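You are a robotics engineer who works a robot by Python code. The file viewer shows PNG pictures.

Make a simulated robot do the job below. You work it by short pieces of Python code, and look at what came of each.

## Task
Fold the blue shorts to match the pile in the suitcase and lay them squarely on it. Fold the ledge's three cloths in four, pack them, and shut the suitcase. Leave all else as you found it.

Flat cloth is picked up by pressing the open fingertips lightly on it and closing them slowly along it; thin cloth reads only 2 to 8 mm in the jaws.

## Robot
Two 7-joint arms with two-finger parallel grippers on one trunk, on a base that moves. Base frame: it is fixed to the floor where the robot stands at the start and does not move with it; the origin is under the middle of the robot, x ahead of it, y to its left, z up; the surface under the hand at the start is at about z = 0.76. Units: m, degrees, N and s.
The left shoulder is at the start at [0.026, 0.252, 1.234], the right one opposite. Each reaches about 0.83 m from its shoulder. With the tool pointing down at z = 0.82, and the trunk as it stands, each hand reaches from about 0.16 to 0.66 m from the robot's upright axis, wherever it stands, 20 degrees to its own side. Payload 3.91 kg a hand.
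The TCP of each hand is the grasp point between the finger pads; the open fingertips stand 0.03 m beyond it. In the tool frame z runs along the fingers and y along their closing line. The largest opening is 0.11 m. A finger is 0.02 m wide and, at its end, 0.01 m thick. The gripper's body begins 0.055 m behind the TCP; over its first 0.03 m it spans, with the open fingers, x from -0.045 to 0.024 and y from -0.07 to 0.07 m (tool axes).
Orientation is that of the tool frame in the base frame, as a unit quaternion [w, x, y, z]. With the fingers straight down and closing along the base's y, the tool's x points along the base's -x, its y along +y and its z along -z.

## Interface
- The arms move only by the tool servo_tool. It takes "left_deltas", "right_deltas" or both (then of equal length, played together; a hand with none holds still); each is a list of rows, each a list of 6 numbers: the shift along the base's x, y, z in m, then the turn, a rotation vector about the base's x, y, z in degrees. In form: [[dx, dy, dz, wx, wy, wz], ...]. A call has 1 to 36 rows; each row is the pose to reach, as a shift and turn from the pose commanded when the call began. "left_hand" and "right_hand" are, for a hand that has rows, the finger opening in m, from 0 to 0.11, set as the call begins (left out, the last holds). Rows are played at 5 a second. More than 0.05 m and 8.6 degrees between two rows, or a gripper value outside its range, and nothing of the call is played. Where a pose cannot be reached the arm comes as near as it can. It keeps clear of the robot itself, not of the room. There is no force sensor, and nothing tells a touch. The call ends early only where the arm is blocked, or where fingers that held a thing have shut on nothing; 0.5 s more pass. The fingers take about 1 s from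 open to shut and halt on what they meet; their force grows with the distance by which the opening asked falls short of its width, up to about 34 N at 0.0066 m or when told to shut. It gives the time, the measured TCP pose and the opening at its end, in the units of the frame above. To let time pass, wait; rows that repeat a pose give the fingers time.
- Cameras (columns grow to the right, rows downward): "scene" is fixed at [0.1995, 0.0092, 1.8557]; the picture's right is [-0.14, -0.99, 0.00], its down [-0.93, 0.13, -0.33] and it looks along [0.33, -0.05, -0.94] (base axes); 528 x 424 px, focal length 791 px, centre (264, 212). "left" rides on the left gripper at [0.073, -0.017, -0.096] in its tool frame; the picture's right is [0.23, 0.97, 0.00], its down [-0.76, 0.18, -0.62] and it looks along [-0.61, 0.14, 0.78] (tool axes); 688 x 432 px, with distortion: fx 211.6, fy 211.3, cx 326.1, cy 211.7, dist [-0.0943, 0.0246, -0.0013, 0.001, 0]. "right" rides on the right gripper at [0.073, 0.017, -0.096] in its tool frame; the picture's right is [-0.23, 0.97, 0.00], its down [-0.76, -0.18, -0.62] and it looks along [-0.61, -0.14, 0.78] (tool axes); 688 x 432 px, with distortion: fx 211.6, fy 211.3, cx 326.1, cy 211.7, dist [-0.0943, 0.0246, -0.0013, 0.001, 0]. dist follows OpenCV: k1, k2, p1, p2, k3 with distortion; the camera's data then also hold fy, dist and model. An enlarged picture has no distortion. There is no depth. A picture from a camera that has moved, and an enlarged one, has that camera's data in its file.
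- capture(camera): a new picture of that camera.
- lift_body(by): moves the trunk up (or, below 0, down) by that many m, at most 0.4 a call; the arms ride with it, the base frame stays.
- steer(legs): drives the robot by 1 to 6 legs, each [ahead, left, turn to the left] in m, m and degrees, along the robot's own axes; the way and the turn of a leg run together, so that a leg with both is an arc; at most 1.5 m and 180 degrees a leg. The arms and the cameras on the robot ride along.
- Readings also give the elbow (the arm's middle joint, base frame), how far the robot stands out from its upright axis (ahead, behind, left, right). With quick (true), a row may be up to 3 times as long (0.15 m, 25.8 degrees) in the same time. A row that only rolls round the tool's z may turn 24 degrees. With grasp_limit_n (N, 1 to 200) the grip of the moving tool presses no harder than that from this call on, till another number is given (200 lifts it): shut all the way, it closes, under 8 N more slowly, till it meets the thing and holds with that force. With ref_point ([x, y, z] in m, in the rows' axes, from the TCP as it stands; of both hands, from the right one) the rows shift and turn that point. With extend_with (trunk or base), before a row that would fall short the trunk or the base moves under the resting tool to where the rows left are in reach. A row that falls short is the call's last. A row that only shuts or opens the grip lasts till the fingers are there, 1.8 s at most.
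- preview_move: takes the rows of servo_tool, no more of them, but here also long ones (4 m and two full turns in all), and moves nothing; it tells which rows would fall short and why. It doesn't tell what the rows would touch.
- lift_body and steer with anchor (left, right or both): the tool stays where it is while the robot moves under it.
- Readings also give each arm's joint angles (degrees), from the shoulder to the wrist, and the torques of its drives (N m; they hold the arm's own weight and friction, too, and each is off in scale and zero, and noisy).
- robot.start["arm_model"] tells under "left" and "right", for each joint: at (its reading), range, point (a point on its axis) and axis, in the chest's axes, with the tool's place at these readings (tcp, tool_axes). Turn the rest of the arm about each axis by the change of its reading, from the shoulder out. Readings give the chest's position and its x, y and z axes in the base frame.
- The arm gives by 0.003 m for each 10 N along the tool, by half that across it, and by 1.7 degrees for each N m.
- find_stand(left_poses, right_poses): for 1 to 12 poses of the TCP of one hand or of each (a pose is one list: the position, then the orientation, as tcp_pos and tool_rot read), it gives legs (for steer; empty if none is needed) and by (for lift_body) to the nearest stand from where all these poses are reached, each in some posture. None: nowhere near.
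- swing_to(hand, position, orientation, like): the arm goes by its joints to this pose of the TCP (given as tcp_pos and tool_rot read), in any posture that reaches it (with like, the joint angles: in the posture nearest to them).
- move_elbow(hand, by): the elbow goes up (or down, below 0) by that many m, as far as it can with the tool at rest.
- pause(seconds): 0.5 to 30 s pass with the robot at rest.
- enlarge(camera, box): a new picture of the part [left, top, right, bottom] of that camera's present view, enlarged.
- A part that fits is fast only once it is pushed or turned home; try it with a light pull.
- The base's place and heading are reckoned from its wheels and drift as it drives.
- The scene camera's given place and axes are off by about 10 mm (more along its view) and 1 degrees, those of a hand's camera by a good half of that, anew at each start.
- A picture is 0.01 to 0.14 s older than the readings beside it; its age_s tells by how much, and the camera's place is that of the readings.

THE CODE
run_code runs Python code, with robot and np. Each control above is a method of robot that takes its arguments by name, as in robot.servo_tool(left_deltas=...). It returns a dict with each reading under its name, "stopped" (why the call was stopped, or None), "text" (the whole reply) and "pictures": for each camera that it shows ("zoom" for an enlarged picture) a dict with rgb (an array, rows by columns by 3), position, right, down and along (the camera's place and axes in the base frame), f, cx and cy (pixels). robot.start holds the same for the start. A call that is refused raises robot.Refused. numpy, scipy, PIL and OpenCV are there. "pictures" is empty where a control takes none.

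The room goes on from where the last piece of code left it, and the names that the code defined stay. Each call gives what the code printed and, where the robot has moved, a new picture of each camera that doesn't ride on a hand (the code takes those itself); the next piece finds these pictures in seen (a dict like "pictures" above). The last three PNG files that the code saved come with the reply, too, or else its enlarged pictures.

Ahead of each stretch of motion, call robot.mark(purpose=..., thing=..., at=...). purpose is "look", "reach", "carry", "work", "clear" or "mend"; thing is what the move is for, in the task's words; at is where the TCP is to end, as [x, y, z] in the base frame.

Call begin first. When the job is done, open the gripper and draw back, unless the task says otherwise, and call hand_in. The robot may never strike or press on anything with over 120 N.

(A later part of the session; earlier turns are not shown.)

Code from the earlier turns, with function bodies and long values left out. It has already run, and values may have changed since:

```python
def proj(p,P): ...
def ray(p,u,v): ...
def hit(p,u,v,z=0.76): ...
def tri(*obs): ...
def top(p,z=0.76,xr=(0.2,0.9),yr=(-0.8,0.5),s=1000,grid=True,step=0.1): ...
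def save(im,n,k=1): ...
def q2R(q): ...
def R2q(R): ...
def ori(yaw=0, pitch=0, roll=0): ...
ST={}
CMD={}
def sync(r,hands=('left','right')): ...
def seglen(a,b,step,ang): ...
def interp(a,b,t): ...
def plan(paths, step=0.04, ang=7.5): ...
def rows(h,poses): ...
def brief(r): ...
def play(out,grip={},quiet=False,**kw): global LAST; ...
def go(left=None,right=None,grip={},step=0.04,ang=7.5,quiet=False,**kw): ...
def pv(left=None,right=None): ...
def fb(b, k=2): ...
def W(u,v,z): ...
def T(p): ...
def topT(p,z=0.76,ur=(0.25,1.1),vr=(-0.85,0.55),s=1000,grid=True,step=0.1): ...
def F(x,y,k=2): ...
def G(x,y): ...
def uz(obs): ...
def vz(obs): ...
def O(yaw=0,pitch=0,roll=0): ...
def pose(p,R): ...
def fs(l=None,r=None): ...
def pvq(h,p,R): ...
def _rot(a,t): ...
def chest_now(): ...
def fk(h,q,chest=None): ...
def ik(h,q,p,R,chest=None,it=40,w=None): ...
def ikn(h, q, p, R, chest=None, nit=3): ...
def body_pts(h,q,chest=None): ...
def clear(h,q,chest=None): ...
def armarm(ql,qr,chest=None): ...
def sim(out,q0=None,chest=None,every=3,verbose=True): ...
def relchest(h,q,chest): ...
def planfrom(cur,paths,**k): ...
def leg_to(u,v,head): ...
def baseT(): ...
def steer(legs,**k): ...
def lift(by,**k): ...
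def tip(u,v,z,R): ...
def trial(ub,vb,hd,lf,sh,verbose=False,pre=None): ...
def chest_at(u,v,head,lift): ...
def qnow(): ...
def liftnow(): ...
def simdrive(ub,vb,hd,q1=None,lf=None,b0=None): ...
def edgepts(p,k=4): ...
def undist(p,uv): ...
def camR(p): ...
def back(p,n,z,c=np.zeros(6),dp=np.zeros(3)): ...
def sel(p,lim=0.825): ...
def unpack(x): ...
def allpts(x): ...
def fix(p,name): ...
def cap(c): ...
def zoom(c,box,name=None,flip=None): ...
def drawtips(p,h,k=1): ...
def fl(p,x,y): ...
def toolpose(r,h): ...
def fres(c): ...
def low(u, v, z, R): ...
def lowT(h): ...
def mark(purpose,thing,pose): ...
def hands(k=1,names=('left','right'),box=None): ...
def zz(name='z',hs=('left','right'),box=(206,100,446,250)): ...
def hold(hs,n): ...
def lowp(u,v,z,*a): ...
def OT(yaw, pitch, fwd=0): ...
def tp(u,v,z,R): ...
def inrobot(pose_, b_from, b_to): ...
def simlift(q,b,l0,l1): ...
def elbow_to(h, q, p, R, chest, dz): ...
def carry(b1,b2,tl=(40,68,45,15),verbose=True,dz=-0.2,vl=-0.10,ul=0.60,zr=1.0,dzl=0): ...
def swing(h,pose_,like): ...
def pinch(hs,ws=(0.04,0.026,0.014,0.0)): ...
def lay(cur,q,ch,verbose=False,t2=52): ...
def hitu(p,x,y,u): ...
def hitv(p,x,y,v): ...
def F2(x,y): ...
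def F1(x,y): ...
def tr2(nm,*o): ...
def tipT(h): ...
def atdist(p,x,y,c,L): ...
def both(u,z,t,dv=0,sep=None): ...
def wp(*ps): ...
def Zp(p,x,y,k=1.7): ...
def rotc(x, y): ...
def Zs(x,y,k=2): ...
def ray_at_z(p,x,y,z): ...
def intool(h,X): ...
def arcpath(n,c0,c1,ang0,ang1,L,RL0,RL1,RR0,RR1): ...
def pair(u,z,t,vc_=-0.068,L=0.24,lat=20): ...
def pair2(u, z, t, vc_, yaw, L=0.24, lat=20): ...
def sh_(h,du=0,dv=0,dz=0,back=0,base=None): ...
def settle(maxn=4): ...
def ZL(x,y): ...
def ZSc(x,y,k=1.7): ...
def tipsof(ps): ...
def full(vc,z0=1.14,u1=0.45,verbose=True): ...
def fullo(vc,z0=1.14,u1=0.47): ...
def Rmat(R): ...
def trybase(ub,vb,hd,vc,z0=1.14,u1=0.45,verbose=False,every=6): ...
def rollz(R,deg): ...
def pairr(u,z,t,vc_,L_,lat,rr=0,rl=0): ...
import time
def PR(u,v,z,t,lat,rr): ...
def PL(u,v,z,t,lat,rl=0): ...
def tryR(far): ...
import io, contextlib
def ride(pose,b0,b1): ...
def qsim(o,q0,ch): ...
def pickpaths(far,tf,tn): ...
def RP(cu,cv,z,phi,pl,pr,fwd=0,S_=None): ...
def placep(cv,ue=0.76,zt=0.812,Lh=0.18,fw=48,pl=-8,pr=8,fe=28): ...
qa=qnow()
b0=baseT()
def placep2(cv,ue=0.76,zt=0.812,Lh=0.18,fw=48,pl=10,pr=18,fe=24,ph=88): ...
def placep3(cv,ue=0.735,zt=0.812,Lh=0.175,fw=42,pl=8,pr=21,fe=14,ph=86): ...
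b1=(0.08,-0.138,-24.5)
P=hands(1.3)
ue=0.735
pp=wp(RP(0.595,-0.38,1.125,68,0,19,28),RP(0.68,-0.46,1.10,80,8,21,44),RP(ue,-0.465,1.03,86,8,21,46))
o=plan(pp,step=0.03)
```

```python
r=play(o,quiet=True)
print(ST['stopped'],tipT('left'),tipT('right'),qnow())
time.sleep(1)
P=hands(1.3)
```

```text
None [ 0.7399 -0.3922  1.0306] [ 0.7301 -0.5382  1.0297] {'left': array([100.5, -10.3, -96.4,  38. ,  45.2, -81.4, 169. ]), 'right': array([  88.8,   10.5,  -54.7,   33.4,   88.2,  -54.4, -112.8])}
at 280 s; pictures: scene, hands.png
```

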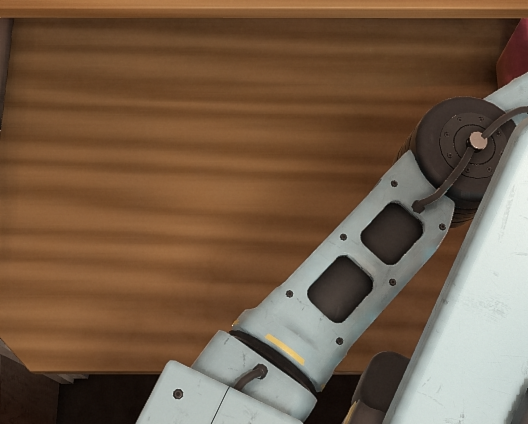

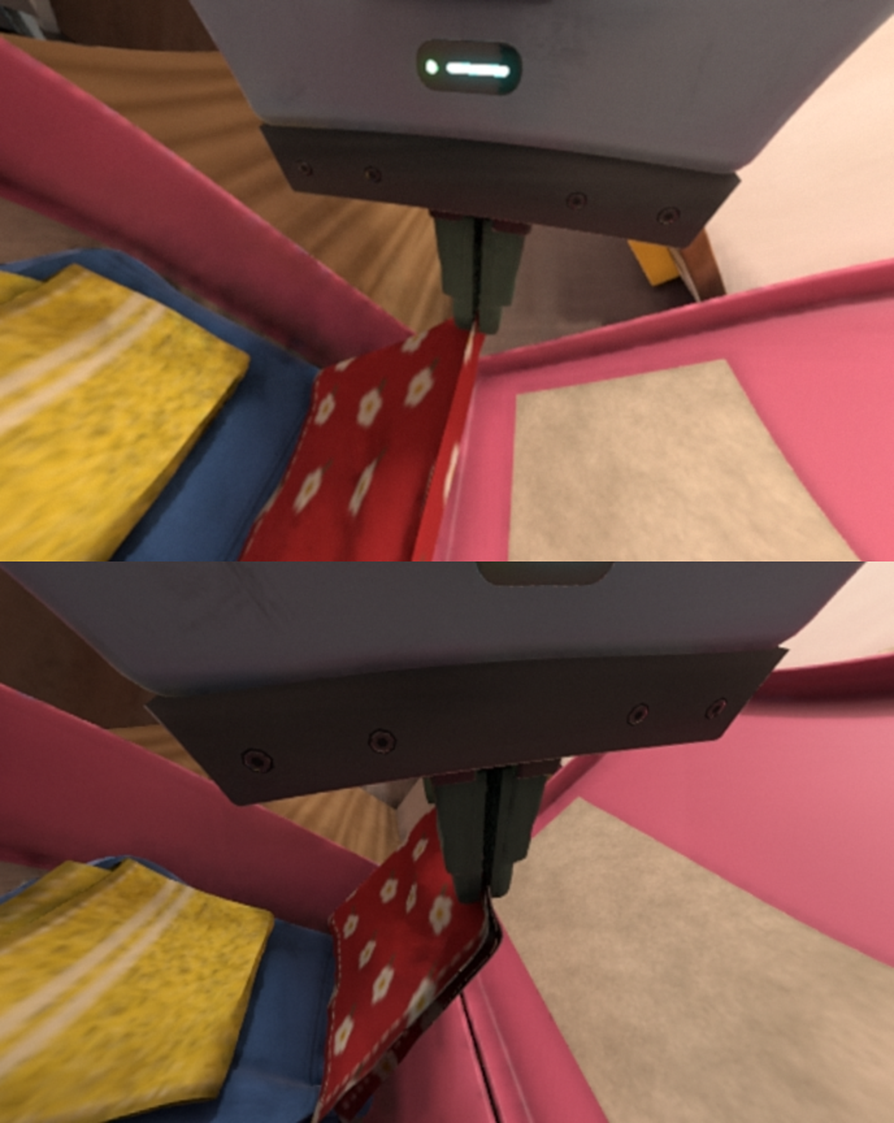

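```python
P=hands(1.3)
A=tr2('BL',(P['left'],*F(318,370,1.3)),(P['right'],*F(331,921-561.6,1.3)))
A=tr2('fl',(P['left'],*F(325,408,1.3)),(P['right'],*F(350,926-561.6,1.3)))
A=tr2('fl2',(P['left'],*F(308,488,1.3)),(P['right'],*F(344,1033-561.6,1.3)))
A=tr2('yel',(P['left'],*F(249,356,1.3)),(P['right'],*F(273,912-561.6,1.3)))
```

```text
BL [ 0.7254 -0.3854  0.8419] 0.0021
fl [ 0.7355 -0.4219  0.8762] 0.0001
fl2 [ 0.7867 -0.4661  0.7737] 0.0018
yel [ 0.6688 -0.404   0.8451] 0.0003
at 282 s; pictures: hands.png
```

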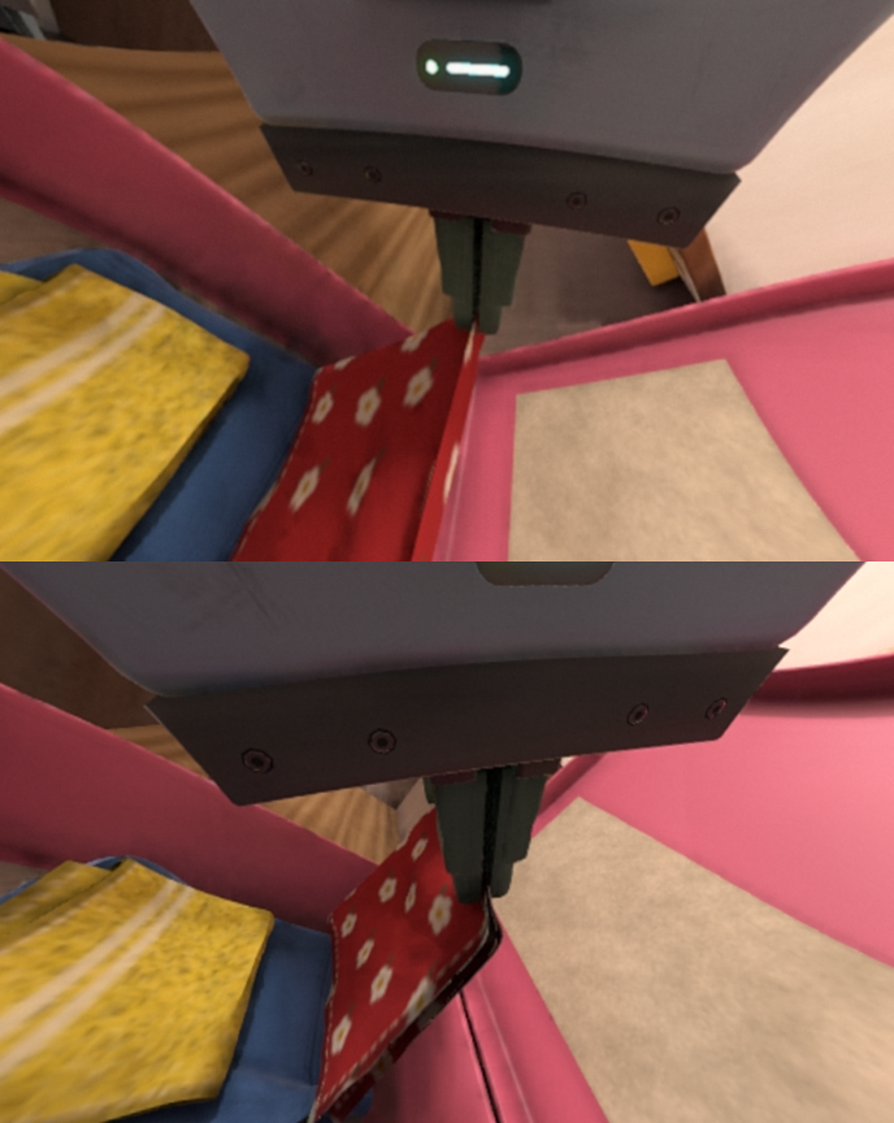

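```python
pp=wp(RP(0.735,-0.465,1.014,86,8,21,46),RP(0.715,-0.468,1.001,86,8,21,45),RP(0.68,-0.474,0.985,86,8,21,43),RP(0.625,-0.478,0.945,86,7,20,35),RP(0.537,-0.48,0.862,86,4,17,17))
o=plan(pp,step=0.02); q2=sim(o,every=3)
```

```text
0 | l tcp[ 0.72 -0.4   1.03] el[ 0.46 -0.14  1.2 ] j[ 98 -11 -94  37  42 -81 169] e=0.000 (0.051, 'ledge', 'body') | r tcp[ 0.71 -0.55  1.03] el[ 0.28 -0.55  1.16] j[  87   10  -54   33   89  -53 -115] e=0.000 (0.069, 'wallR', 'cam') 0.031
 3 | l tcp[ 0.68 -0.4   1.01] el[ 0.46 -0.13  1.16] j[ 90 -10 -79  45  26 -89 168] e=0.000 (0.061, 'ledge', 'body') | r tcp[ 0.67 -0.55  1.01] el[ 0.24 -0.59  1.13] j[  82   19  -57   50   86  -53 -105] e=0.000 (0.063, 'wallR', 'cam') 0.03
 6 | l tcp[ 0.64 -0.41  0.99] el[ 0.45 -0.13  1.12] j[ 82 -11 -68  51  16 -96 166] e=0.000 (0.083, 'ledge', 'body') | r tcp[ 0.63 -0.56  0.99] el[ 0.21 -0.61  1.11] j[ 78  26 -59  61  84 -55 -97] e=0.000 (0.059, 'wallR', 'cam') 0.03
 9 | l tcp[ 0.6  -0.41  0.96] el[ 0.43 -0.13  1.09] j[ 74 -13 -60  55  11 -99 163] e=0.000 (0.082, 'caseL', 'body') | r tcp[ 0.59 -0.56  0.95] el[ 0.18 -0.63  1.1 ] j[ 76  31 -61  68  82 -59 -91] e=0.000 (0.053, 'wallR', 'elbow') 0.03
12 | l tcp[ 0.56 -0.41  0.92] el[ 0.41 -0.13  1.06] j[  67  -14  -55   57   12 -100  162] e=0.000 (0.058, 'caseL', 'body') | r tcp[ 0.55 -0.56  0.92] el[ 0.17 -0.63  1.1 ] j[ 74  33 -65  71  81 -64 -86] e=0.000 (0.046, 'wallR', 'elbow') 0.031
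14 | l tcp[ 0.53 -0.41  0.89] el[ 0.4  -0.13  1.04] j[  64  -14  -53   58   14 -100  161] e=0.000 (0.036, 'caseF', 'body') | r tcp[ 0.52 -0.56  0.89] el[ 0.16 -0.64  1.09] j[ 73  35 -67  73  80 -67 -83] e=0.000 (0.026, 'caseF', 'body') 0.031
worst {'left': (0.036, 'caseF', 'body', 14), 'right': (0.026, 'caseF', 'body', 14)} arms (0.03, 'cam', 'body', 1) ikerr 0.0002
at 282 s; pictures: none, as the robot has not moved
```

```python
r=play(o,quiet=True)
print(ST['stopped'],tipT('left'),tipT('right'),qnow())
P=hands(1.3)
```

```text
None [ 0.5424 -0.4071  0.8622] [ 0.5329 -0.5528  0.8621] {'left': array([ 74.2,  -9.4, -72.6,  57.5,  36.2, -94.5, 172.5]), 'right': array([ 73. ,  34.5, -67.6,  72.5,  80.3, -66.2, -83.2])}
at 286 s; pictures: scene, hands.png
```

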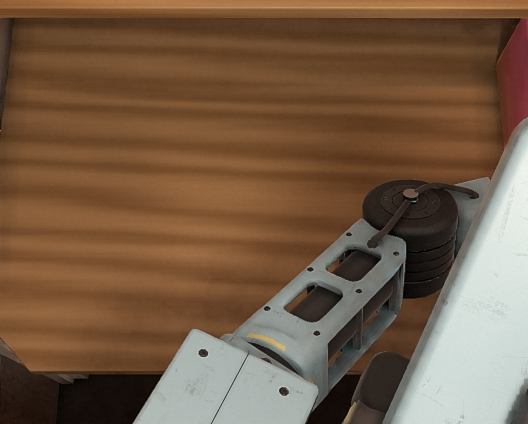

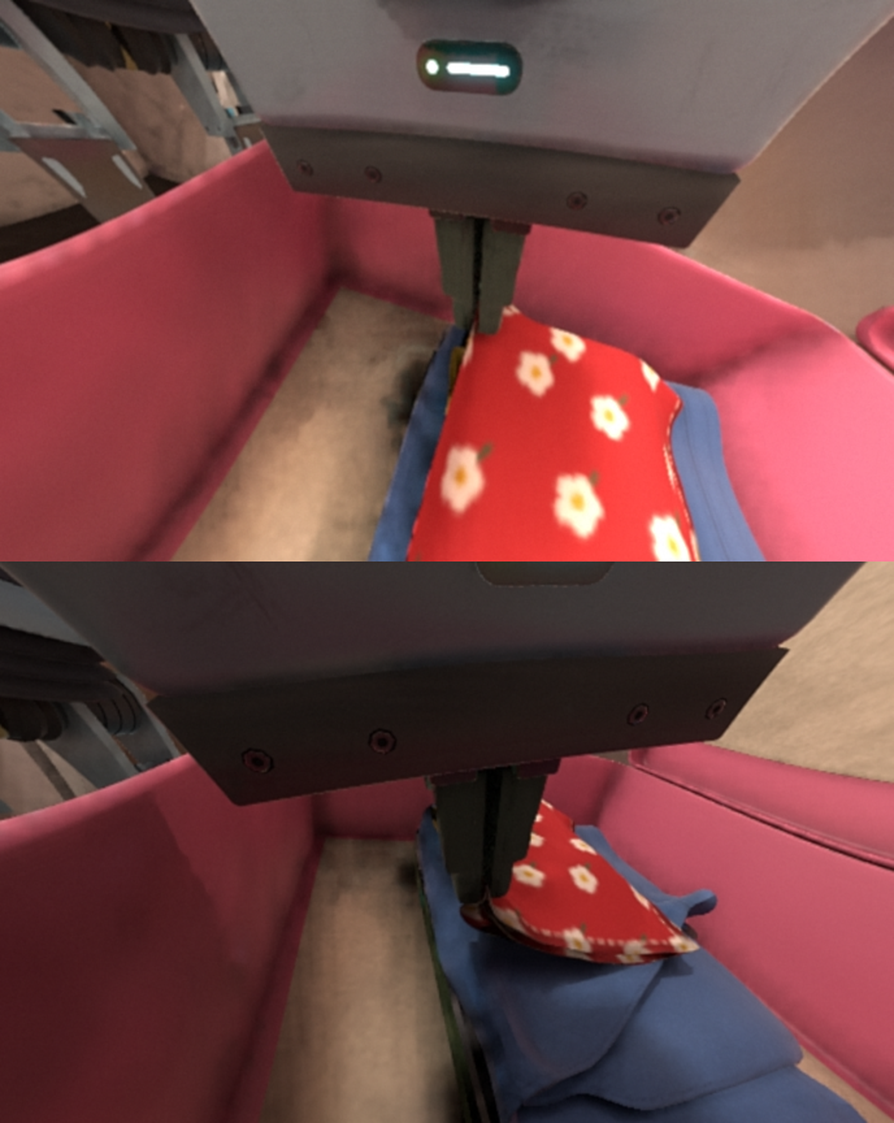

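```python
mark('clear','red cloth',sh_('right',du=-0.01,dz=0.1))
r=go(left=[sh_('left',dz=-0.002)],right=[sh_('right',dz=-0.002)],grip={'left':0.028,'right':0.028},quiet=True)
a=RP(0.519,-0.48,0.864,86,4,17,12); b=RP(0.515,-0.475,0.90,83,3,17,10); c=RP(0.53,-0.46,0.97,76,0,17,10)
o=plan(wp(a,b,c),step=0.02); q2=sim(o,verbose=False)
r=play(o,quiet=True)
print(ST['stopped'],qnow())
P=hands(1.3)
```

```text
worst {'left': (0.037, 'caseF', 'body', 0), 'right': (0.024, 'wallR', 'elbow', 6)} arms (0.031, 'cam', 'body', 0) ikerr 0.0002
None {'left': array([  80.9,   -2.4,  -63.5,   71.2,   47.7, -105.5,  161.5]), 'right': array([ 82. ,  38. , -66.4,  84.8,  83.9, -79.7, -60.8])}
at 289 s; pictures: scene, hands.png
```

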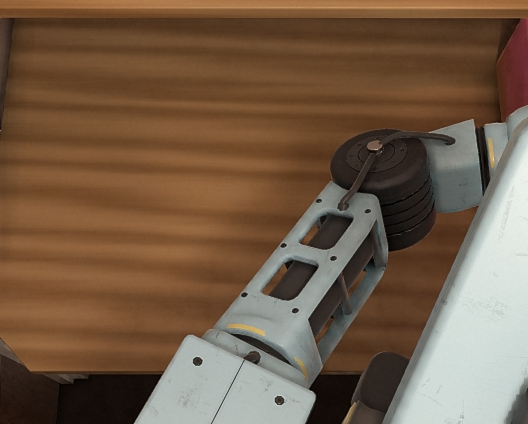

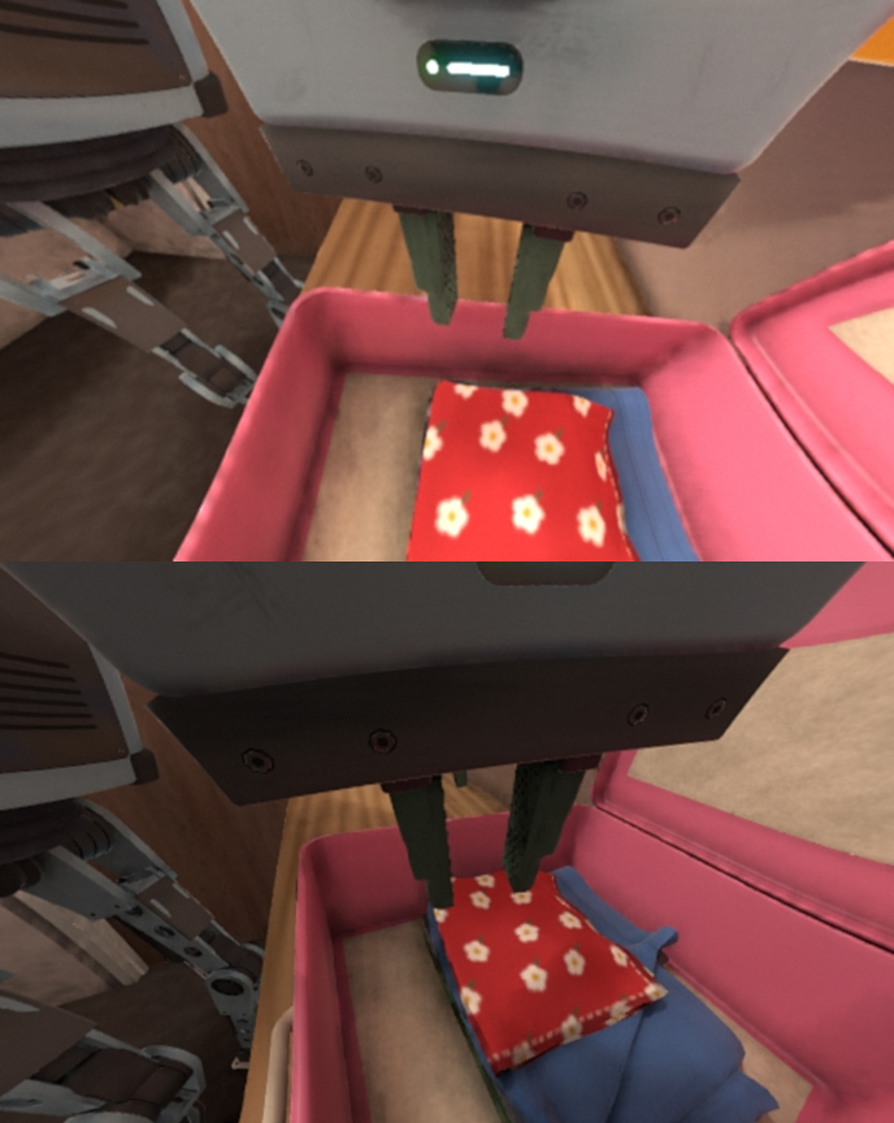

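```python
ZR_=zoom('right',(150,20,370,200),None); save(ZR_['rgb'][::-1,::-1],'zr',1.5)
ZL_=zoom('left',(170,0,390,160),None); save(ZL_['rgb'][::-1,::-1],'zl',1.5)
for px,z in (((495,1068),0.83),((667,993),0.825),((555,872),0.83)):
    print('R',px,np.round(T(hit(P['right'],*F(px[0],px[1]-561.6,1.3),z)),3))
for px,z in (((440,381),0.845),((612,410),0.825)):
    print('L',px,np.round(T(hit(P['left'],*F(px[0],px[1],1.3),z)),3))
```

```text
R (495, 1068) [ 0.521 -0.569  0.83 ]
R (667, 993) [ 0.702 -0.59   0.825]
R (555, 872) [ 0.726 -0.398  0.83 ]
L (440, 381) [ 0.538 -0.382  0.845]
L (612, 410) [ 0.722 -0.4    0.825]
at 289 s; pictures: zr.png, zl.png
```

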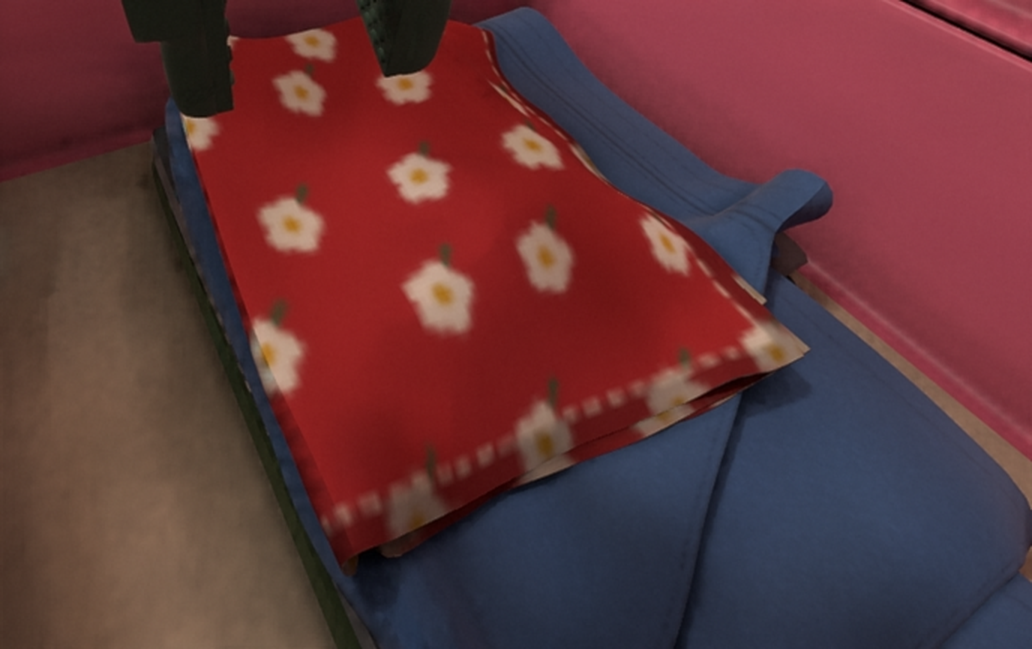

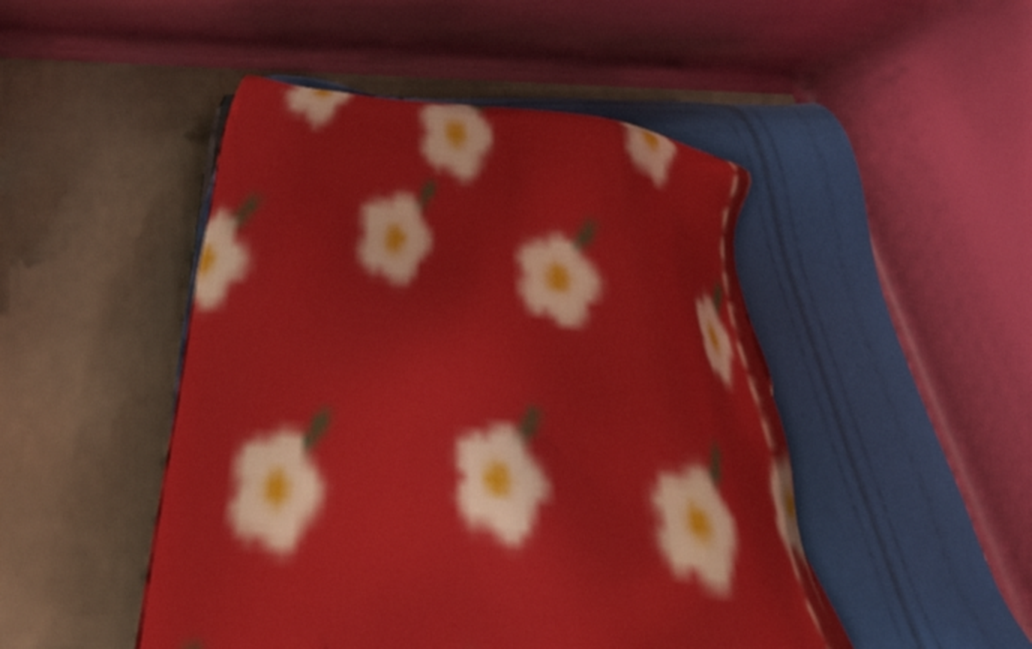

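```python
print(tipT('left'),tipT('right'))
pl_=[tp(0.53,-0.30,1.06,O(60,5)),tp(0.56,-0.08,1.18,O(30,20)),tp(0.63,0.08,1.25,O(12,30)),tp(0.70,0.16,1.255,O(8,32))]
pr_=[tp(0.50,-0.50,1.03,O(45,15)),tp(0.46,-0.44,1.05,O(0,15)),tp(0.44,-0.40,1.05,O(-45,-5)),tp(0.42,-0.36,1.05,O(-90,-30))]
o=plan({'left':pl_,'right':pr_}); q2=sim(o,every=3)
```

```text
[ 0.5484 -0.389   0.9708] [ 0.5127 -0.5316  0.9692]
 0 | l tcp[ 0.54 -0.37  1.02] el[ 0.49 -0.08  1.13] j[  83    1  -64   75   53 -108  161] e=0.000 (0.082, 'ledge', 'body') | r tcp[ 0.5  -0.53  1.01] el[ 0.16 -0.66  1.15] j[ 83  38 -67  87  83 -81 -51] e=0.000 (0.023, 'wallR', 'elbow') 0.053
 3 | l tcp[ 0.53 -0.32  1.07] el[ 0.52 -0.03  1.19] j[  95   11  -73   85   76 -108  159] e=0.000 (0.069, 'ledge', 'body') | r tcp[ 0.5  -0.51  1.05] el[ 0.18 -0.65  1.16] j[ 87  36 -67  91  82 -88 -25] e=0.000 (0.026, 'wallR', 'elbow') 0.057
 6 | l tcp[ 0.54 -0.24  1.12] el[0.54 0.04 1.27] j[ 109   24  -84   99   91 -105  151] e=0.000 (0.085, 'ledge', 'body') | r tcp[ 0.48 -0.49  1.06] el[ 0.18 -0.65  1.17] j[ 89  36 -67  99  79 -91   2] e=0.000 (0.026, 'wallR', 'elbow') 0.098
 9 | l tcp[ 0.54 -0.15  1.17] el[0.53 0.13 1.33] j[ 124   38  -92  112   97 -105  137] e=0.000 (0.119, 'ledge', 'body') | r tcp[ 0.46 -0.46  1.07] el[ 0.18 -0.65  1.17] j[ 89  35 -67 108  75 -94  29] e=0.000 (0.029, 'wallR', 'elbow') 0.166
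12 | l tcp[ 0.56 -0.06  1.22] el[0.49 0.21 1.36] j[ 137   51  -99  120   98 -105  118] e=0.000 (0.141, 'wallL2', 'elbow') | r tcp[ 0.45 -0.43  1.08] el[ 0.2  -0.64  1.17] j[  90   32  -67  110   74 -100   54] e=0.000 (0.041, 'wallR', 'elbow') 0.238
15 | l tcp[0.59 0.01 1.25] el[0.45 0.28 1.35] j[ 147   63 -105  122   93 -105   98] e=0.000 (0.078, 'wallL2', 'elbow') | r tcp[ 0.45 -0.42  1.08] el[ 0.22 -0.63  1.19] j[  93   28  -71  105   82 -103   75] e=0.000 (0.054, 'wallR', 'elbow') 0.304
18 | l tcp[0.62 0.08 1.28] el[0.42 0.32 1.32] j[ 155   73 -108  120   87 -105   77] e=0.000 (0.031, 'wallL2', 'elbow') | r tcp[ 0.44 -0.4   1.08] el[ 0.23 -0.62  1.2 ] j[  97   26  -75  100   91 -103   94] e=0.000 (0.063, 'wallR', 'elbow') 0.369
21 | l tcp[0.64 0.11 1.28] el[0.41 0.34 1.31] j[ 156   77 -110  115   84 -103   66] e=0.000 (0.018, 'wallL2', 'elbow') | r tcp[ 0.43 -0.39  1.08] el[ 0.22 -0.63  1.18] j[ 92  29 -71 101  97 -98 112] e=0.000 (0.052, 'wallR', 'elbow') 0.372
24 | l tcp[0.67 0.15 1.28] el[0.4  0.34 1.3 ] j[ 156   79 -111  109   81 -100   56] e=0.000 (0.011, 'wallL2', 'elbow') | r tcp[ 0.42 -0.38  1.08] el[ 0.19 -0.64  1.16] j[ 88  33 -67 105 100 -89 129] e=0.000 (0.038, 'wallR', 'elbow') 0.372
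25 | l tcp[0.68 0.16 1.28] el[0.4  0.34 1.29] j[ 156   80 -111  106   80  -99   53] e=0.000 (0.01, 'wallL2', 'elbow') | r tcp[ 0.42 -0.38  1.08] el[ 0.18 -0.65  1.16] j[ 86  35 -66 107 101 -86 135] e=0.000 (0.033, 'wallR', 'elbow') 0.372
worst {'left': (0.01, 'wallL2', 'elbow', 25), 'right': (0.023, 'wallR', 'elbow', 0)} arms (0.053, 'cam', 'body', 0) ikerr 0.0002
at 289 s; pictures: none, as the robot has not moved
```

```python
print(tipT('left'),tipT('right'),baseT())
qa=qnow(); b0=baseT()
pl_=[tp(0.54,-0.10,1.12,O(50,12)),tp(0.60,0.06,1.22,O(20,28)),tp(0.69,0.15,1.25,O(8,35)),low(0.765,0.19,1.20,O(8,38)),low(0.765,0.19,1.153,O(8,38))]
pr_=[tp(0.50,-0.37,1.03,O(45,15)),tp(0.47,-0.35,1.05,O(0,15)),tp(0.45,-0.33,1.05,O(-45,-5)),tp(0.43,-0.31,1.05,O(-90,-30)),tp(0.43,-0.30,1.05,O(-90,-35))]
for b1 in ((0.02,-0.155,-8),(0.0,-0.155,-10),(0.03,-0.17,-5),(0.01,-0.14,-6)):
    print(b1); simdrive(*b1)
    cur={h:ride(CMD[h],b0,b1) for h in ('left','right')}
    f=io.StringIO()
    with contextlib.redirect_stdout(f): q2=sim(planfrom(cur,{'left':pl_,'right':pr_}),q0=qa,chest=chest_at(*b1,0),every=7)
    print(f.getvalue())
```

```text
[ 0.5484 -0.389   0.9708] [ 0.5127 -0.5316  0.9692] [  0.0793  -0.1391 -24.7   ]
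(0.02, -0.155, -8)
drive {'left': (0.069, 'ledge', 'body', 0.5), 'right': (0.025, 'wallR', 'elbow', 0.0)} {'left': array([ 0.5361, -0.2594,  1.0001]), 'right': array([ 0.5446, -0.4147,  0.9969])}
 0 | l tcp[ 0.54 -0.24  1.02] el[0.4  0.03 1.13] j[  84    1  -66   75   54 -107  157] e=0.000 (0.072, 'ledge', 'body') | r tcp[ 0.54 -0.41  1.01] el[ 0.25 -0.63  1.14] j[ 82  39 -66  89  83 -80 -50] e=0.000 (0.05, 'wallR', 'elbow') 0.057
 7 | l tcp[ 0.54 -0.08  1.17] el[0.4  0.17 1.3 ] j[ 116   27  -87   93   88 -104  117] e=0.000 (0.109, 'ledge', 'body') | r tcp[ 0.49 -0.37  1.06] el[ 0.26 -0.63  1.17] j[ 87  38 -66 105  76 -92  17] e=0.000 (0.054, 'wallR', 'elbow') 0.156
14 | l tcp[0.61 0.08 1.25] el[0.34 0.29 1.33] j[127  48 -90  95  78 -95  68] e=0.000 (0.087, 'wallL2', 'elbow') | r tcp[ 0.46 -0.34  1.08] el[ 0.28 -0.6   1.18] j[  91   32  -69  109   75 -103   77] e=0.000 (0.08, 'wallR', 'elbow') 0.31
21 | l tcp[0.7  0.16 1.26] el[0.34 0.29 1.32] j[124  50 -90  77  75 -82  42] e=0.000 (0.081, 'wallL2', 'elbow') | r tcp[ 0.45 -0.33  1.08] el[ 0.28 -0.6   1.19] j[ 93  33 -70 102  93 -98 118] e=0.000 (0.077, 'wallR', 'elbow') 0.372
28 | l tcp[0.75 0.19 1.18] el[0.35 0.28 1.28] j[115  48 -91  66  72 -68  37] e=0.000 (0.048, 'ledge', 'cam') | r tcp[ 0.43 -0.32  1.07] el[ 0.23 -0.65  1.15] j[ 81  43 -62 110  99 -78 145] e=0.000 (0.035, 'wallR', 'elbow') 0.372
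worst {'left': (0.048, 'ledge', 'cam', 28), 'right': (0.035, 'wallR', 'elbow', 27)} arms (0.057, 'cam', 'body', 0) ikerr 0.0001

(0.0, -0.155, -10)
drive {'left': (0.081, 'ledge', 'body', 0.4), 'right': (0.025, 'wallR', 'elbow', 0.0)} {'left': array([ 0.5121, -0.2774,  1.0001]), 'right': array([ 0.5153, -0.4328,  0.9969])}
 0 | l tcp[ 0.51 -0.25  1.02] el[0.38 0.02 1.13] j[  84    2  -65   75   54 -107  157] e=0.000 (0.092, 'ledge', 'body') | r tcp[ 0.51 -0.43  1.01] el[ 0.21 -0.64  1.14] j[ 83  38 -66  88  83 -80 -51] e=0.000 (0.046, 'wallR', 'elbow') 0.057
 7 | l tcp[ 0.54 -0.08  1.17] el[0.39 0.17 1.3 ] j[ 116   29  -87   90   87 -104  115] e=0.000 (0.109, 'ledge', 'body') | r tcp[ 0.49 -0.37  1.06] el[ 0.24 -0.61  1.17] j[ 89  33 -67  98  75 -91  13] e=0.000 (0.068, 'wallR', 'elbow') 0.156
14 | l tcp[0.61 0.08 1.25] el[0.33 0.28 1.33] j[126  49 -90  92  77 -95  67] e=0.000 (0.096, 'wallL2', 'elbow') | r tcp[ 0.46 -0.34  1.08] el[ 0.26 -0.59  1.18] j[  92   27  -69  102   73 -103   72] e=0.000 (0.094, 'wallR', 'elbow') 0.31
21 | l tcp[0.7  0.16 1.26] el[0.33 0.28 1.31] j[124  50 -90  74  74 -81  40] e=0.000 (0.092, 'wallL2', 'elbow') | r tcp[ 0.45 -0.33  1.08] el[ 0.26 -0.59  1.19] j[ 93  28 -70  94  92 -99 114] e=0.000 (0.092, 'wallR', 'elbow') 0.372
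28 | l tcp[0.75 0.19 1.18] el[0.35 0.27 1.28] j[115  47 -91  61  72 -67  34] e=0.000 (0.048, 'ledge', 'cam') | r tcp[ 0.43 -0.32  1.07] el[ 0.22 -0.63  1.14] j[ 82  37 -61 103  98 -81 141] e=0.000 (0.051, 'wallR', 'elbow') 0.372
worst {'left': (0.048, 'ledge', 'cam', 28), 'right': (0.046, 'wallR', 'elbow', 0)} arms (0.057, 'cam', 'body', 0) ikerr 0.0001

(0.03, -0.17, -5)
drive {'left': (0.059, 'ledge', 'body', 0.6), 'right': (0.025, 'wallR', 'elbow', 0.0)} {'left': array([ 0.5509, -0.2473,  1.0001]), 'right': array([ 0.5675, -0.4018,  0.9969])}
 0 | l tcp[ 0.55 -0.23  1.02] el[0.4  0.03 1.13] j[  84    1  -66   75   54 -107  157] e=0.000 (0.059, 'ledge', 'body') | r tcp[ 0.56 -0.4   1.01] el[ 0.28 -0.64  1.14] j[ 82  40 -66  90  82 -80 -49] e=0.000 (0.044, 'wallR', 'elbow') 0.056
 7 | l tcp[ 0.54 -0.08  1.17] el[0.39 0.17 1.3 ] j[ 116   26  -87   93   88 -104  116] e=0.000 (0.109, 'ledge', 'body') | r tcp[ 0.49 -0.37  1.06] el[ 0.28 -0.64  1.16] j[ 86  41 -66 111  76 -92  22] e=0.000 (0.037, 'wallR', 'elbow') 0.156
14 | l tcp[0.61 0.08 1.25] el[0.33 0.28 1.33] j[125  47 -88  95  78 -95  67] e=0.000 (0.095, 'wallL2', 'elbow') | r tcp[ 0.46 -0.34  1.08] el[ 0.31 -0.61  1.18] j[  92   35  -70  114   77 -103   82] e=0.000 (0.067, 'wallR', 'elbow') 0.31
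21 | l tcp[0.7  0.16 1.26] el[0.33 0.28 1.31] j[123  48 -88  76  75 -81  41] e=0.000 (0.091, 'wallL2', 'elbow') | r tcp[ 0.45 -0.33  1.08] el[ 0.3  -0.62  1.19] j[ 92  36 -70 107  94 -97 123] e=0.000 (0.061, 'wallR', 'elbow') 0.372
28 | l tcp[0.75 0.19 1.18] el[0.35 0.27 1.28] j[114  45 -90  64  72 -68  35] e=0.000 (0.048, 'ledge', 'cam') | r tcp[ 0.43 -0.32  1.07] el[ 0.25 -0.66  1.15] j[ 81  46 -62 115  98 -76 149] e=0.000 (0.016, 'wallR', 'elbow') 0.372
worst {'left': (0.048, 'ledge', 'cam', 28), 'right': (0.016, 'wallR', 'elbow', 28)} arms (0.056, 'cam', 'body', 0) ikerr 0.0001

(0.01, -0.14, -6)
drive {'left': (0.069, 'ledge', 'body', 0.4), 'right': (0.025, 'wallR', 'elbow', 0.0)} {'left': array([ 0.5294, -0.2263,  1.0001]), 'right': array([ 0.5434, -0.3812,  0.9969])}
 0 | l tcp[ 0.53 -0.21  1.02] el[0.38 0.05 1.14] j[  85    1  -66   74   54 -107  157] e=0.000 (0.077, 'ledge', 'body') | r tcp[ 0.54 -0.38  1.01] el[ 0.25 -0.61  1.14] j[ 82  39 -66  89  83 -80 -50] e=0.000 (0.071, 'wallR', 'elbow') 0.057
 7 | l tcp[ 0.54 -0.08  1.17] el[0.39 0.17 1.3 ] j[ 115   21  -87   86   87 -104  114] e=0.000 (0.109, 'ledge', 'body') | r tcp[ 0.49 -0.37  1.06] el[ 0.25 -0.62  1.17] j[ 87  42 -65 105  77 -91  15] e=0.000 (0.06, 'wallR', 'elbow') 0.156
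14 | l tcp[0.61 0.08 1.25] el[0.33 0.28 1.33] j[125  42 -89  90  77 -95  68] e=0.000 (0.092, 'wallL2', 'elbow') | r tcp[ 0.46 -0.34  1.08] el[ 0.27 -0.6   1.18] j[  91   36  -68  109   75 -103   75] e=0.000 (0.086, 'wallR', 'elbow') 0.31
21 | l tcp[0.7  0.16 1.26] el[0.33 0.29 1.32] j[122  44 -88  72  74 -81  42] e=0.000 (0.086, 'wallL2', 'elbow') | r tcp[ 0.45 -0.33  1.08] el[ 0.27 -0.6   1.19] j[ 92  37 -70 102  94 -98 116] e=0.000 (0.083, 'wallR', 'elbow') 0.372
28 | l tcp[0.75 0.19 1.18] el[0.35 0.27 1.28] j[114  41 -90  59  72 -68  35] e=0.000 (0.048, 'ledge', 'cam') | r tcp[ 0.43 -0.32  1.07] el[ 0.22 -0.64  1.15] j[ 81  46 -61 109 100 -78 142] e=0.000 (0.041, 'wallR', 'elbow') 0.372
worst {'left': (0.048, 'ledge', 'cam', 28), 'right': (0.041, 'wallR', 'elbow', 28)} arms (0.057, 'cam', 'body', 0) ikerr 0.0002
at 289 s; pictures: none, as the robot has not moved
```

```python
mark('reach','green towel',low(0.765,0.19,1.153,O(8,38)))
r=steer([leg_to(0.0,-0.15,-8)])
pl_=[tp(0.54,-0.10,1.12,O(50,12)),tp(0.60,0.06,1.22,O(20,26)),tp(0.70,0.17,1.26,O(8,28))]
pr_=[tp(0.49,-0.37,1.03,O(40,15)),tp(0.46,-0.33,1.05,O(-10,10)),tp(0.44,-0.28,1.05,O(-60,-15))]
o=plan({'left':pl_,'right':pr_},ang=8.3); q2=sim(o,verbose=False)
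r=play(o,grip={'left':0.05,'right':0.05},quiet=True)
print(ST['stopped'],tipT('left'),tipT('right'))
P=hands(1.5,names=('left',))
```

```text
t=290.3 stop=None base=[-0.0148, -0.151, -16.0] trunk=[-0.487, 0.028] chest=[-0.0127, -0.1515, 1.2387]
  left: tcp=[0.4761, -0.3229, 1.0004] q=[0.074, -0.673, 0.734, -0.05] w=0.0279 elbow=[0.363, -0.0381, 1.1171] j=[80.8, -2.4, -63.5, 71.2, 47.7, -105.5, 161.5] tq=[15.01, -5.44, 3.77, 4.46, -0.22, 0.0, -0.08]
  right: tcp=[0.4633, -0.4776, 0.9976] q=[0.181, -0.674, 0.714, 0.053] w=0.0279 elbow=[0.1412, -0.6482, 1.142] j=[82.0, 38.0, -66.4, 84.8, 84.0, -79.7, -60.8] tq=[14.03, 0.7, 6.07, 2.57, 0.07, 0.37, 0.08]
baseT [ 0.0061 -0.1516 -8.1   ]
worst {'left': (0.079, 'ledge', 'body', 3), 'right': (0.053, 'wallR', 'elbow', 2)} arms (0.058, 'cam', 'body', 0) ikerr 0.0001
None [0.7003 0.1696 1.2597] [ 0.4406 -0.2794  1.0496]
at 295 s; pictures: scene, hands.png
```

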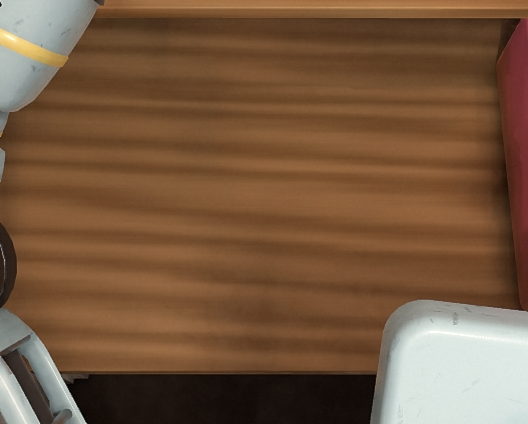

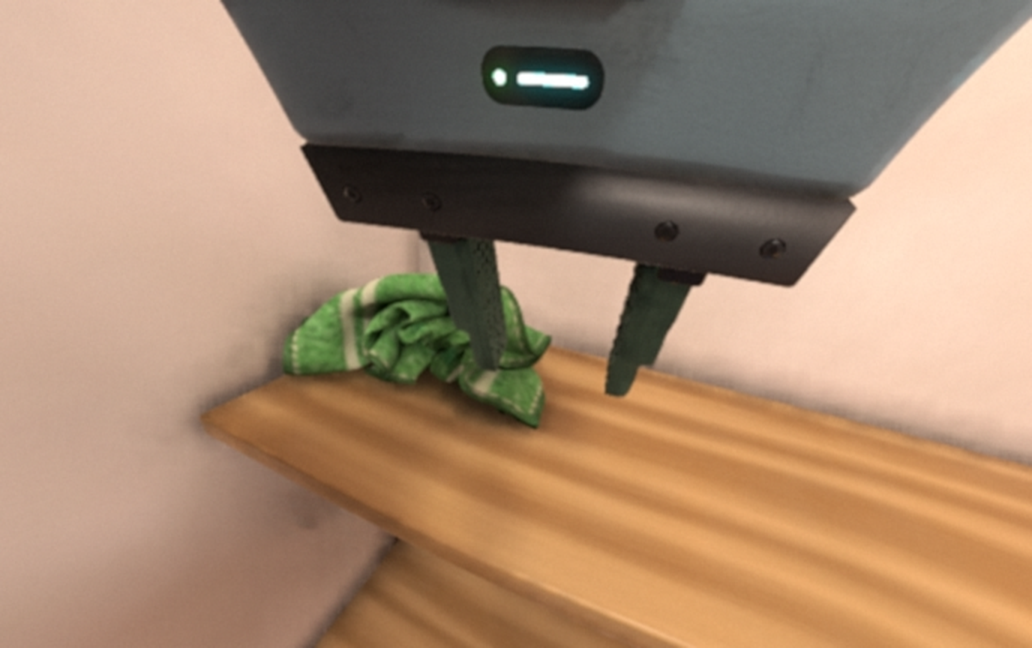

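```python
ZG=zoom('left',(300,130,510,260),None); save(ZG['rgb'][::-1,::-1],'zg',1.5)
ZG2=zoom('left',(305,135,400,210),None); save(ZG2['rgb'][::-1,::-1],'zg2',1.5)
for px in ((537,428),(545,392),(533,368),(462,388),(285,372),(551,338),(203,418),(680,646)):
    print(px,[np.round(T(hit(P['left'],*F(*px,1.5),z)),3) for z in (1.153,1.165,1.18)])
```

```text
(537, 428) [array([0.774, 0.194, 1.153]), array([0.761, 0.19 , 1.165]), array([0.744, 0.185, 1.18 ])]
(545, 392) [array([0.827, 0.205, 1.153]), array([0.81 , 0.2  , 1.165]), array([0.789, 0.195, 1.18 ])]
(533, 368) [array([0.864, 0.232, 1.153]), array([0.844, 0.226, 1.165]), array([0.82 , 0.218, 1.18 ])]
(462, 388) [array([0.794, 0.279, 1.153]), array([0.779, 0.269, 1.165]), array([0.761, 0.258, 1.18 ])]
(285, 372) [array([0.731, 0.441, 1.153]), array([0.72 , 0.42 , 1.165]), array([0.707, 0.395, 1.18 ])]
(551, 338) [array([0.95 , 0.239, 1.153]), array([0.925, 0.232, 1.165]), array([0.893, 0.224, 1.18 ])]
(203, 418) [array([0.66 , 0.429, 1.153]), array([0.654, 0.41 , 1.165]), array([0.647, 0.386, 1.18 ])]
(680, 646) [array([0.662, 0.081, 1.153]), array([0.656, 0.084, 1.165]), array([0.649, 0.089, 1.18 ])]
at 295 s; pictures: zg.png, zg2.png
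```

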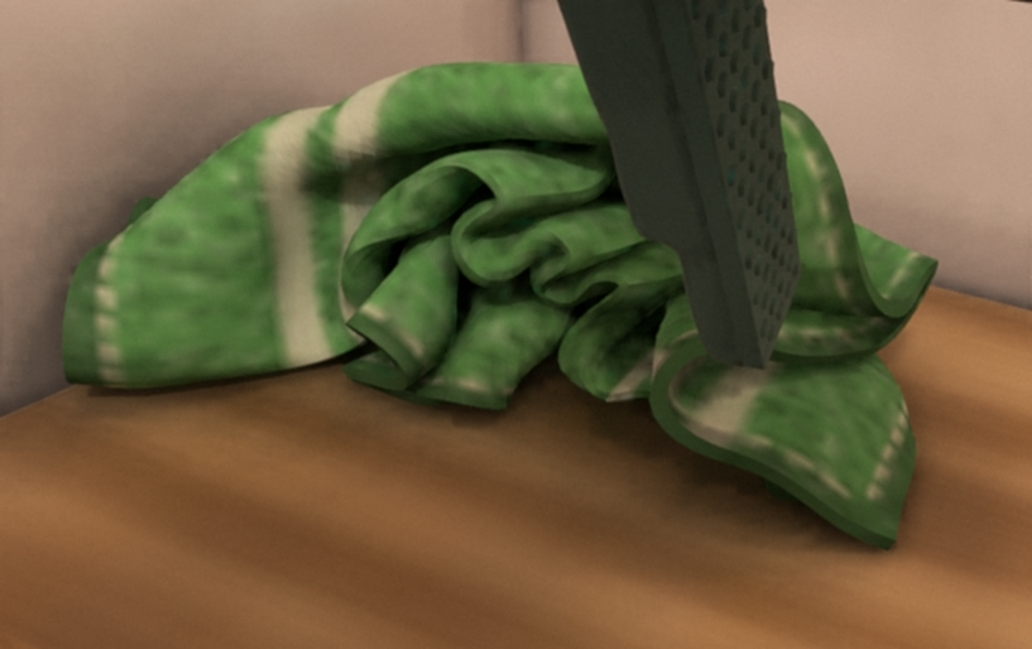

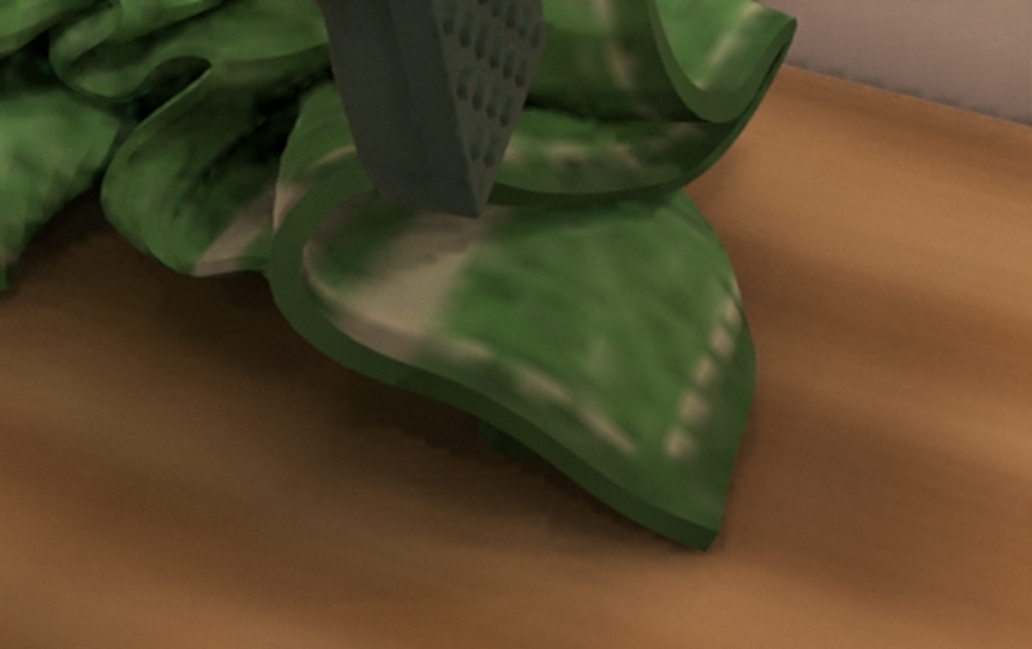

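```python
for px in ((712,545),(755,360),(690,195),(485,440),(540,458),(400,385),(272,270)):
    print(px,[np.round(T(hit(ZG2,*Zp(ZG2,*px,1.5),z)),3) for z in (1.153,1.165,1.18)])
Rg=O(12,35)
o=plan({'left':[low(0.745,0.20,1.20,Rg)]},step=0.03); q2=sim(o,verbose=False)
r=play(o,grip={'left':0.042},quiet=True)
P=hands(1.5,names=('left',))
ZG3=zoom('left',(255,100,425,215),None); save(ZG3['rgb'][::-1,::-1],'zg3',1.5)
```

```text
(712, 545) [array([0.774, 0.194, 1.153]), array([0.76 , 0.19 , 1.165]), array([0.744, 0.186, 1.18 ])]
(755, 360) [array([0.82 , 0.203, 1.153]), array([0.804, 0.199, 1.165]), array([0.783, 0.194, 1.18 ])]
(690, 195) [array([0.866, 0.233, 1.153]), array([0.846, 0.227, 1.165]), array([0.822, 0.219, 1.18 ])]
(485, 440) [array([0.78 , 0.234, 1.153]), array([0.766, 0.228, 1.165]), array([0.749, 0.22 , 1.18 ])]
(540, 458) [array([0.78 , 0.225, 1.153]), array([0.766, 0.219, 1.165]), array([0.749, 0.212, 1.18 ])]
(400, 385) [array([0.786, 0.253, 1.153]), array([0.772, 0.245, 1.165]), array([0.754, 0.236, 1.18 ])]
(272, 270) [array([0.804, 0.289, 1.153]), array([0.789, 0.279, 1.165]), array([0.77 , 0.266, 1.18 ])]
worst {'left': (0.103, 'ledge', 'cam', 2), 'right': (9,)} arms (0.372, 'upper', 'upper', 0) ikerr 0.0
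at 297 s; pictures: scene, hands.png, zg3.png
```

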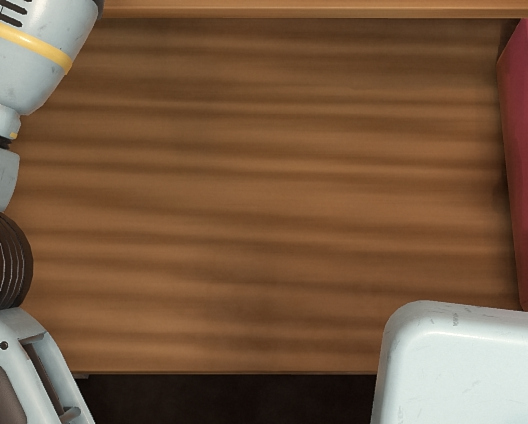

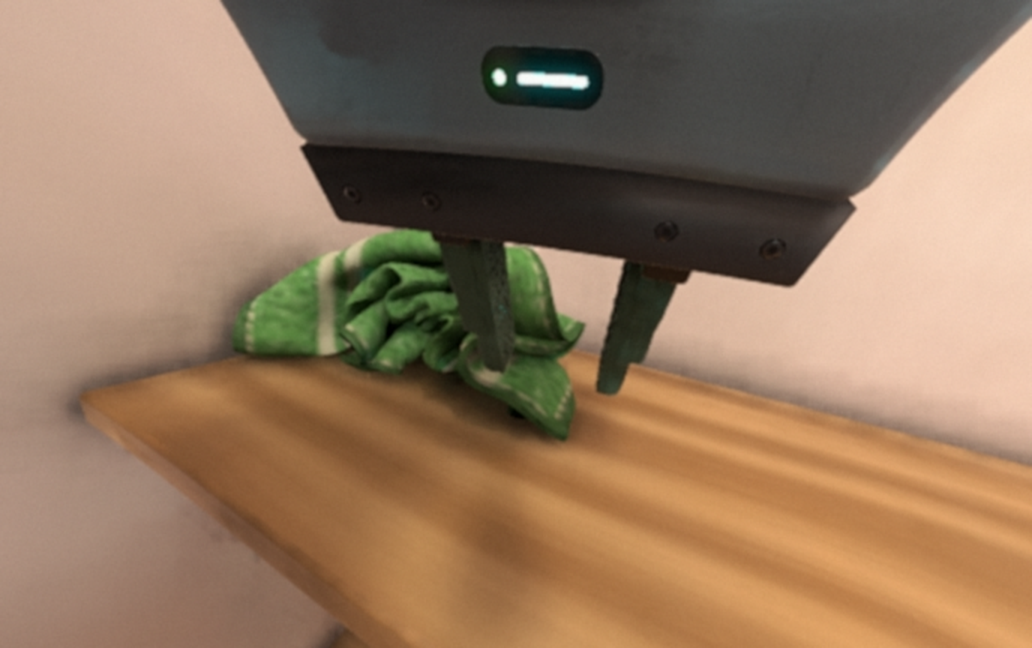

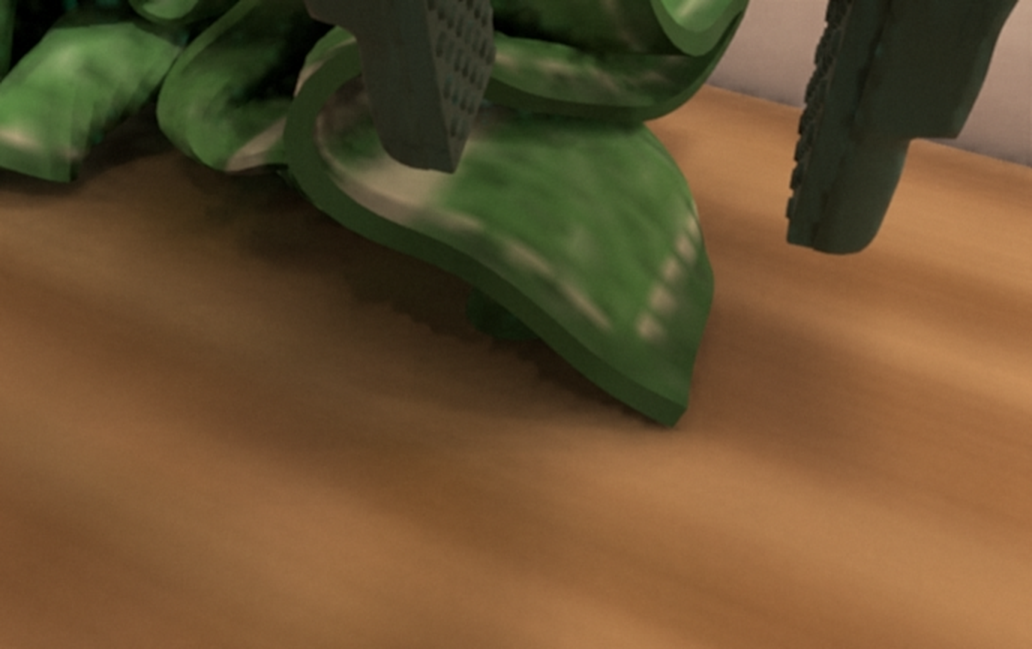

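```python
for nm,a,b in (('tip',(708,549),(676,427)),('tiptop',(718,530),(686,407)),('stitch',(678,443),(650,330)),('under',(520,460),(518,342)),('underL',(480,435),(468,312)),('short',(755,360),(712,283)),('short2',(733,300),(692,222)),('stripe',(420,345),(425,205)),('loop',(272,270),(285,150)),('backtip',(795,18),(748,-8))):
    tr2(nm,(ZG2,*Zp(ZG2,*a,1.5)),(ZG3,*Zp(ZG3,*b,1.5)))
for px in ((676,427),(518,342)):
    print(px,[np.round(T(hit(ZG3,*Zp(ZG3,*px,1.5),z)),3) for z in (1.153,1.16,1.17)])
```

```text
tip [0.7695 0.1932 1.1558] 0.0001
tiptop [0.7695 0.1921 1.1598] 0.0
stitch [0.78   0.2027 1.1639] 0.0002
under [0.772  0.2232 1.1586] 0.0014
underL [0.7701 0.2305 1.1622] 0.0001
short [0.8183 0.2026 1.1542] 0.0004
short2 [0.815  0.2073 1.167 ] 0.0
stripe [0.7564 0.2333 1.1861] 0.0006
loop [0.7655 0.2638 1.183 ] 0.0004
backtip [0.8468 0.2116 1.205 ] 0.0
(676, 427) [array([0.773, 0.194, 1.153]), array([0.764, 0.192, 1.16 ]), array([0.75 , 0.189, 1.17 ])]
(518, 342) [array([0.78 , 0.225, 1.153]), array([0.77 , 0.221, 1.16 ]), array([0.756, 0.215, 1.17 ])]
at 297 s; pictures: none, as the robot has not moved
```

```python
Rg=O(19,35,4)
g=np.array([0.772,0.2106])
o=plan({'left':[low(g[0]+0.002,g[1],1.192,Rg),low(g[0],g[1],1.168,Rg),low(g[0],g[1],1.1535,Rg)]},step=0.014); q2=sim(o,verbose=False)
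r=play(o,grip={'left':0.046},quiet=True)
print(lowT('left'),ST['stopped'])
ZG3=zoom('left',(255,100,425,215),None); save(ZG3['rgb'][::-1,::-1],'zg3',1.5)
```

```text
worst {'left': (0.047, 'ledge', 'cam', 6), 'right': (9,)} arms (0.356, 'upper', 'cam', 2) ikerr 0.0001
[0.7724 0.2101 1.1596] None
at 299 s; pictures: scene, zg3.png
```

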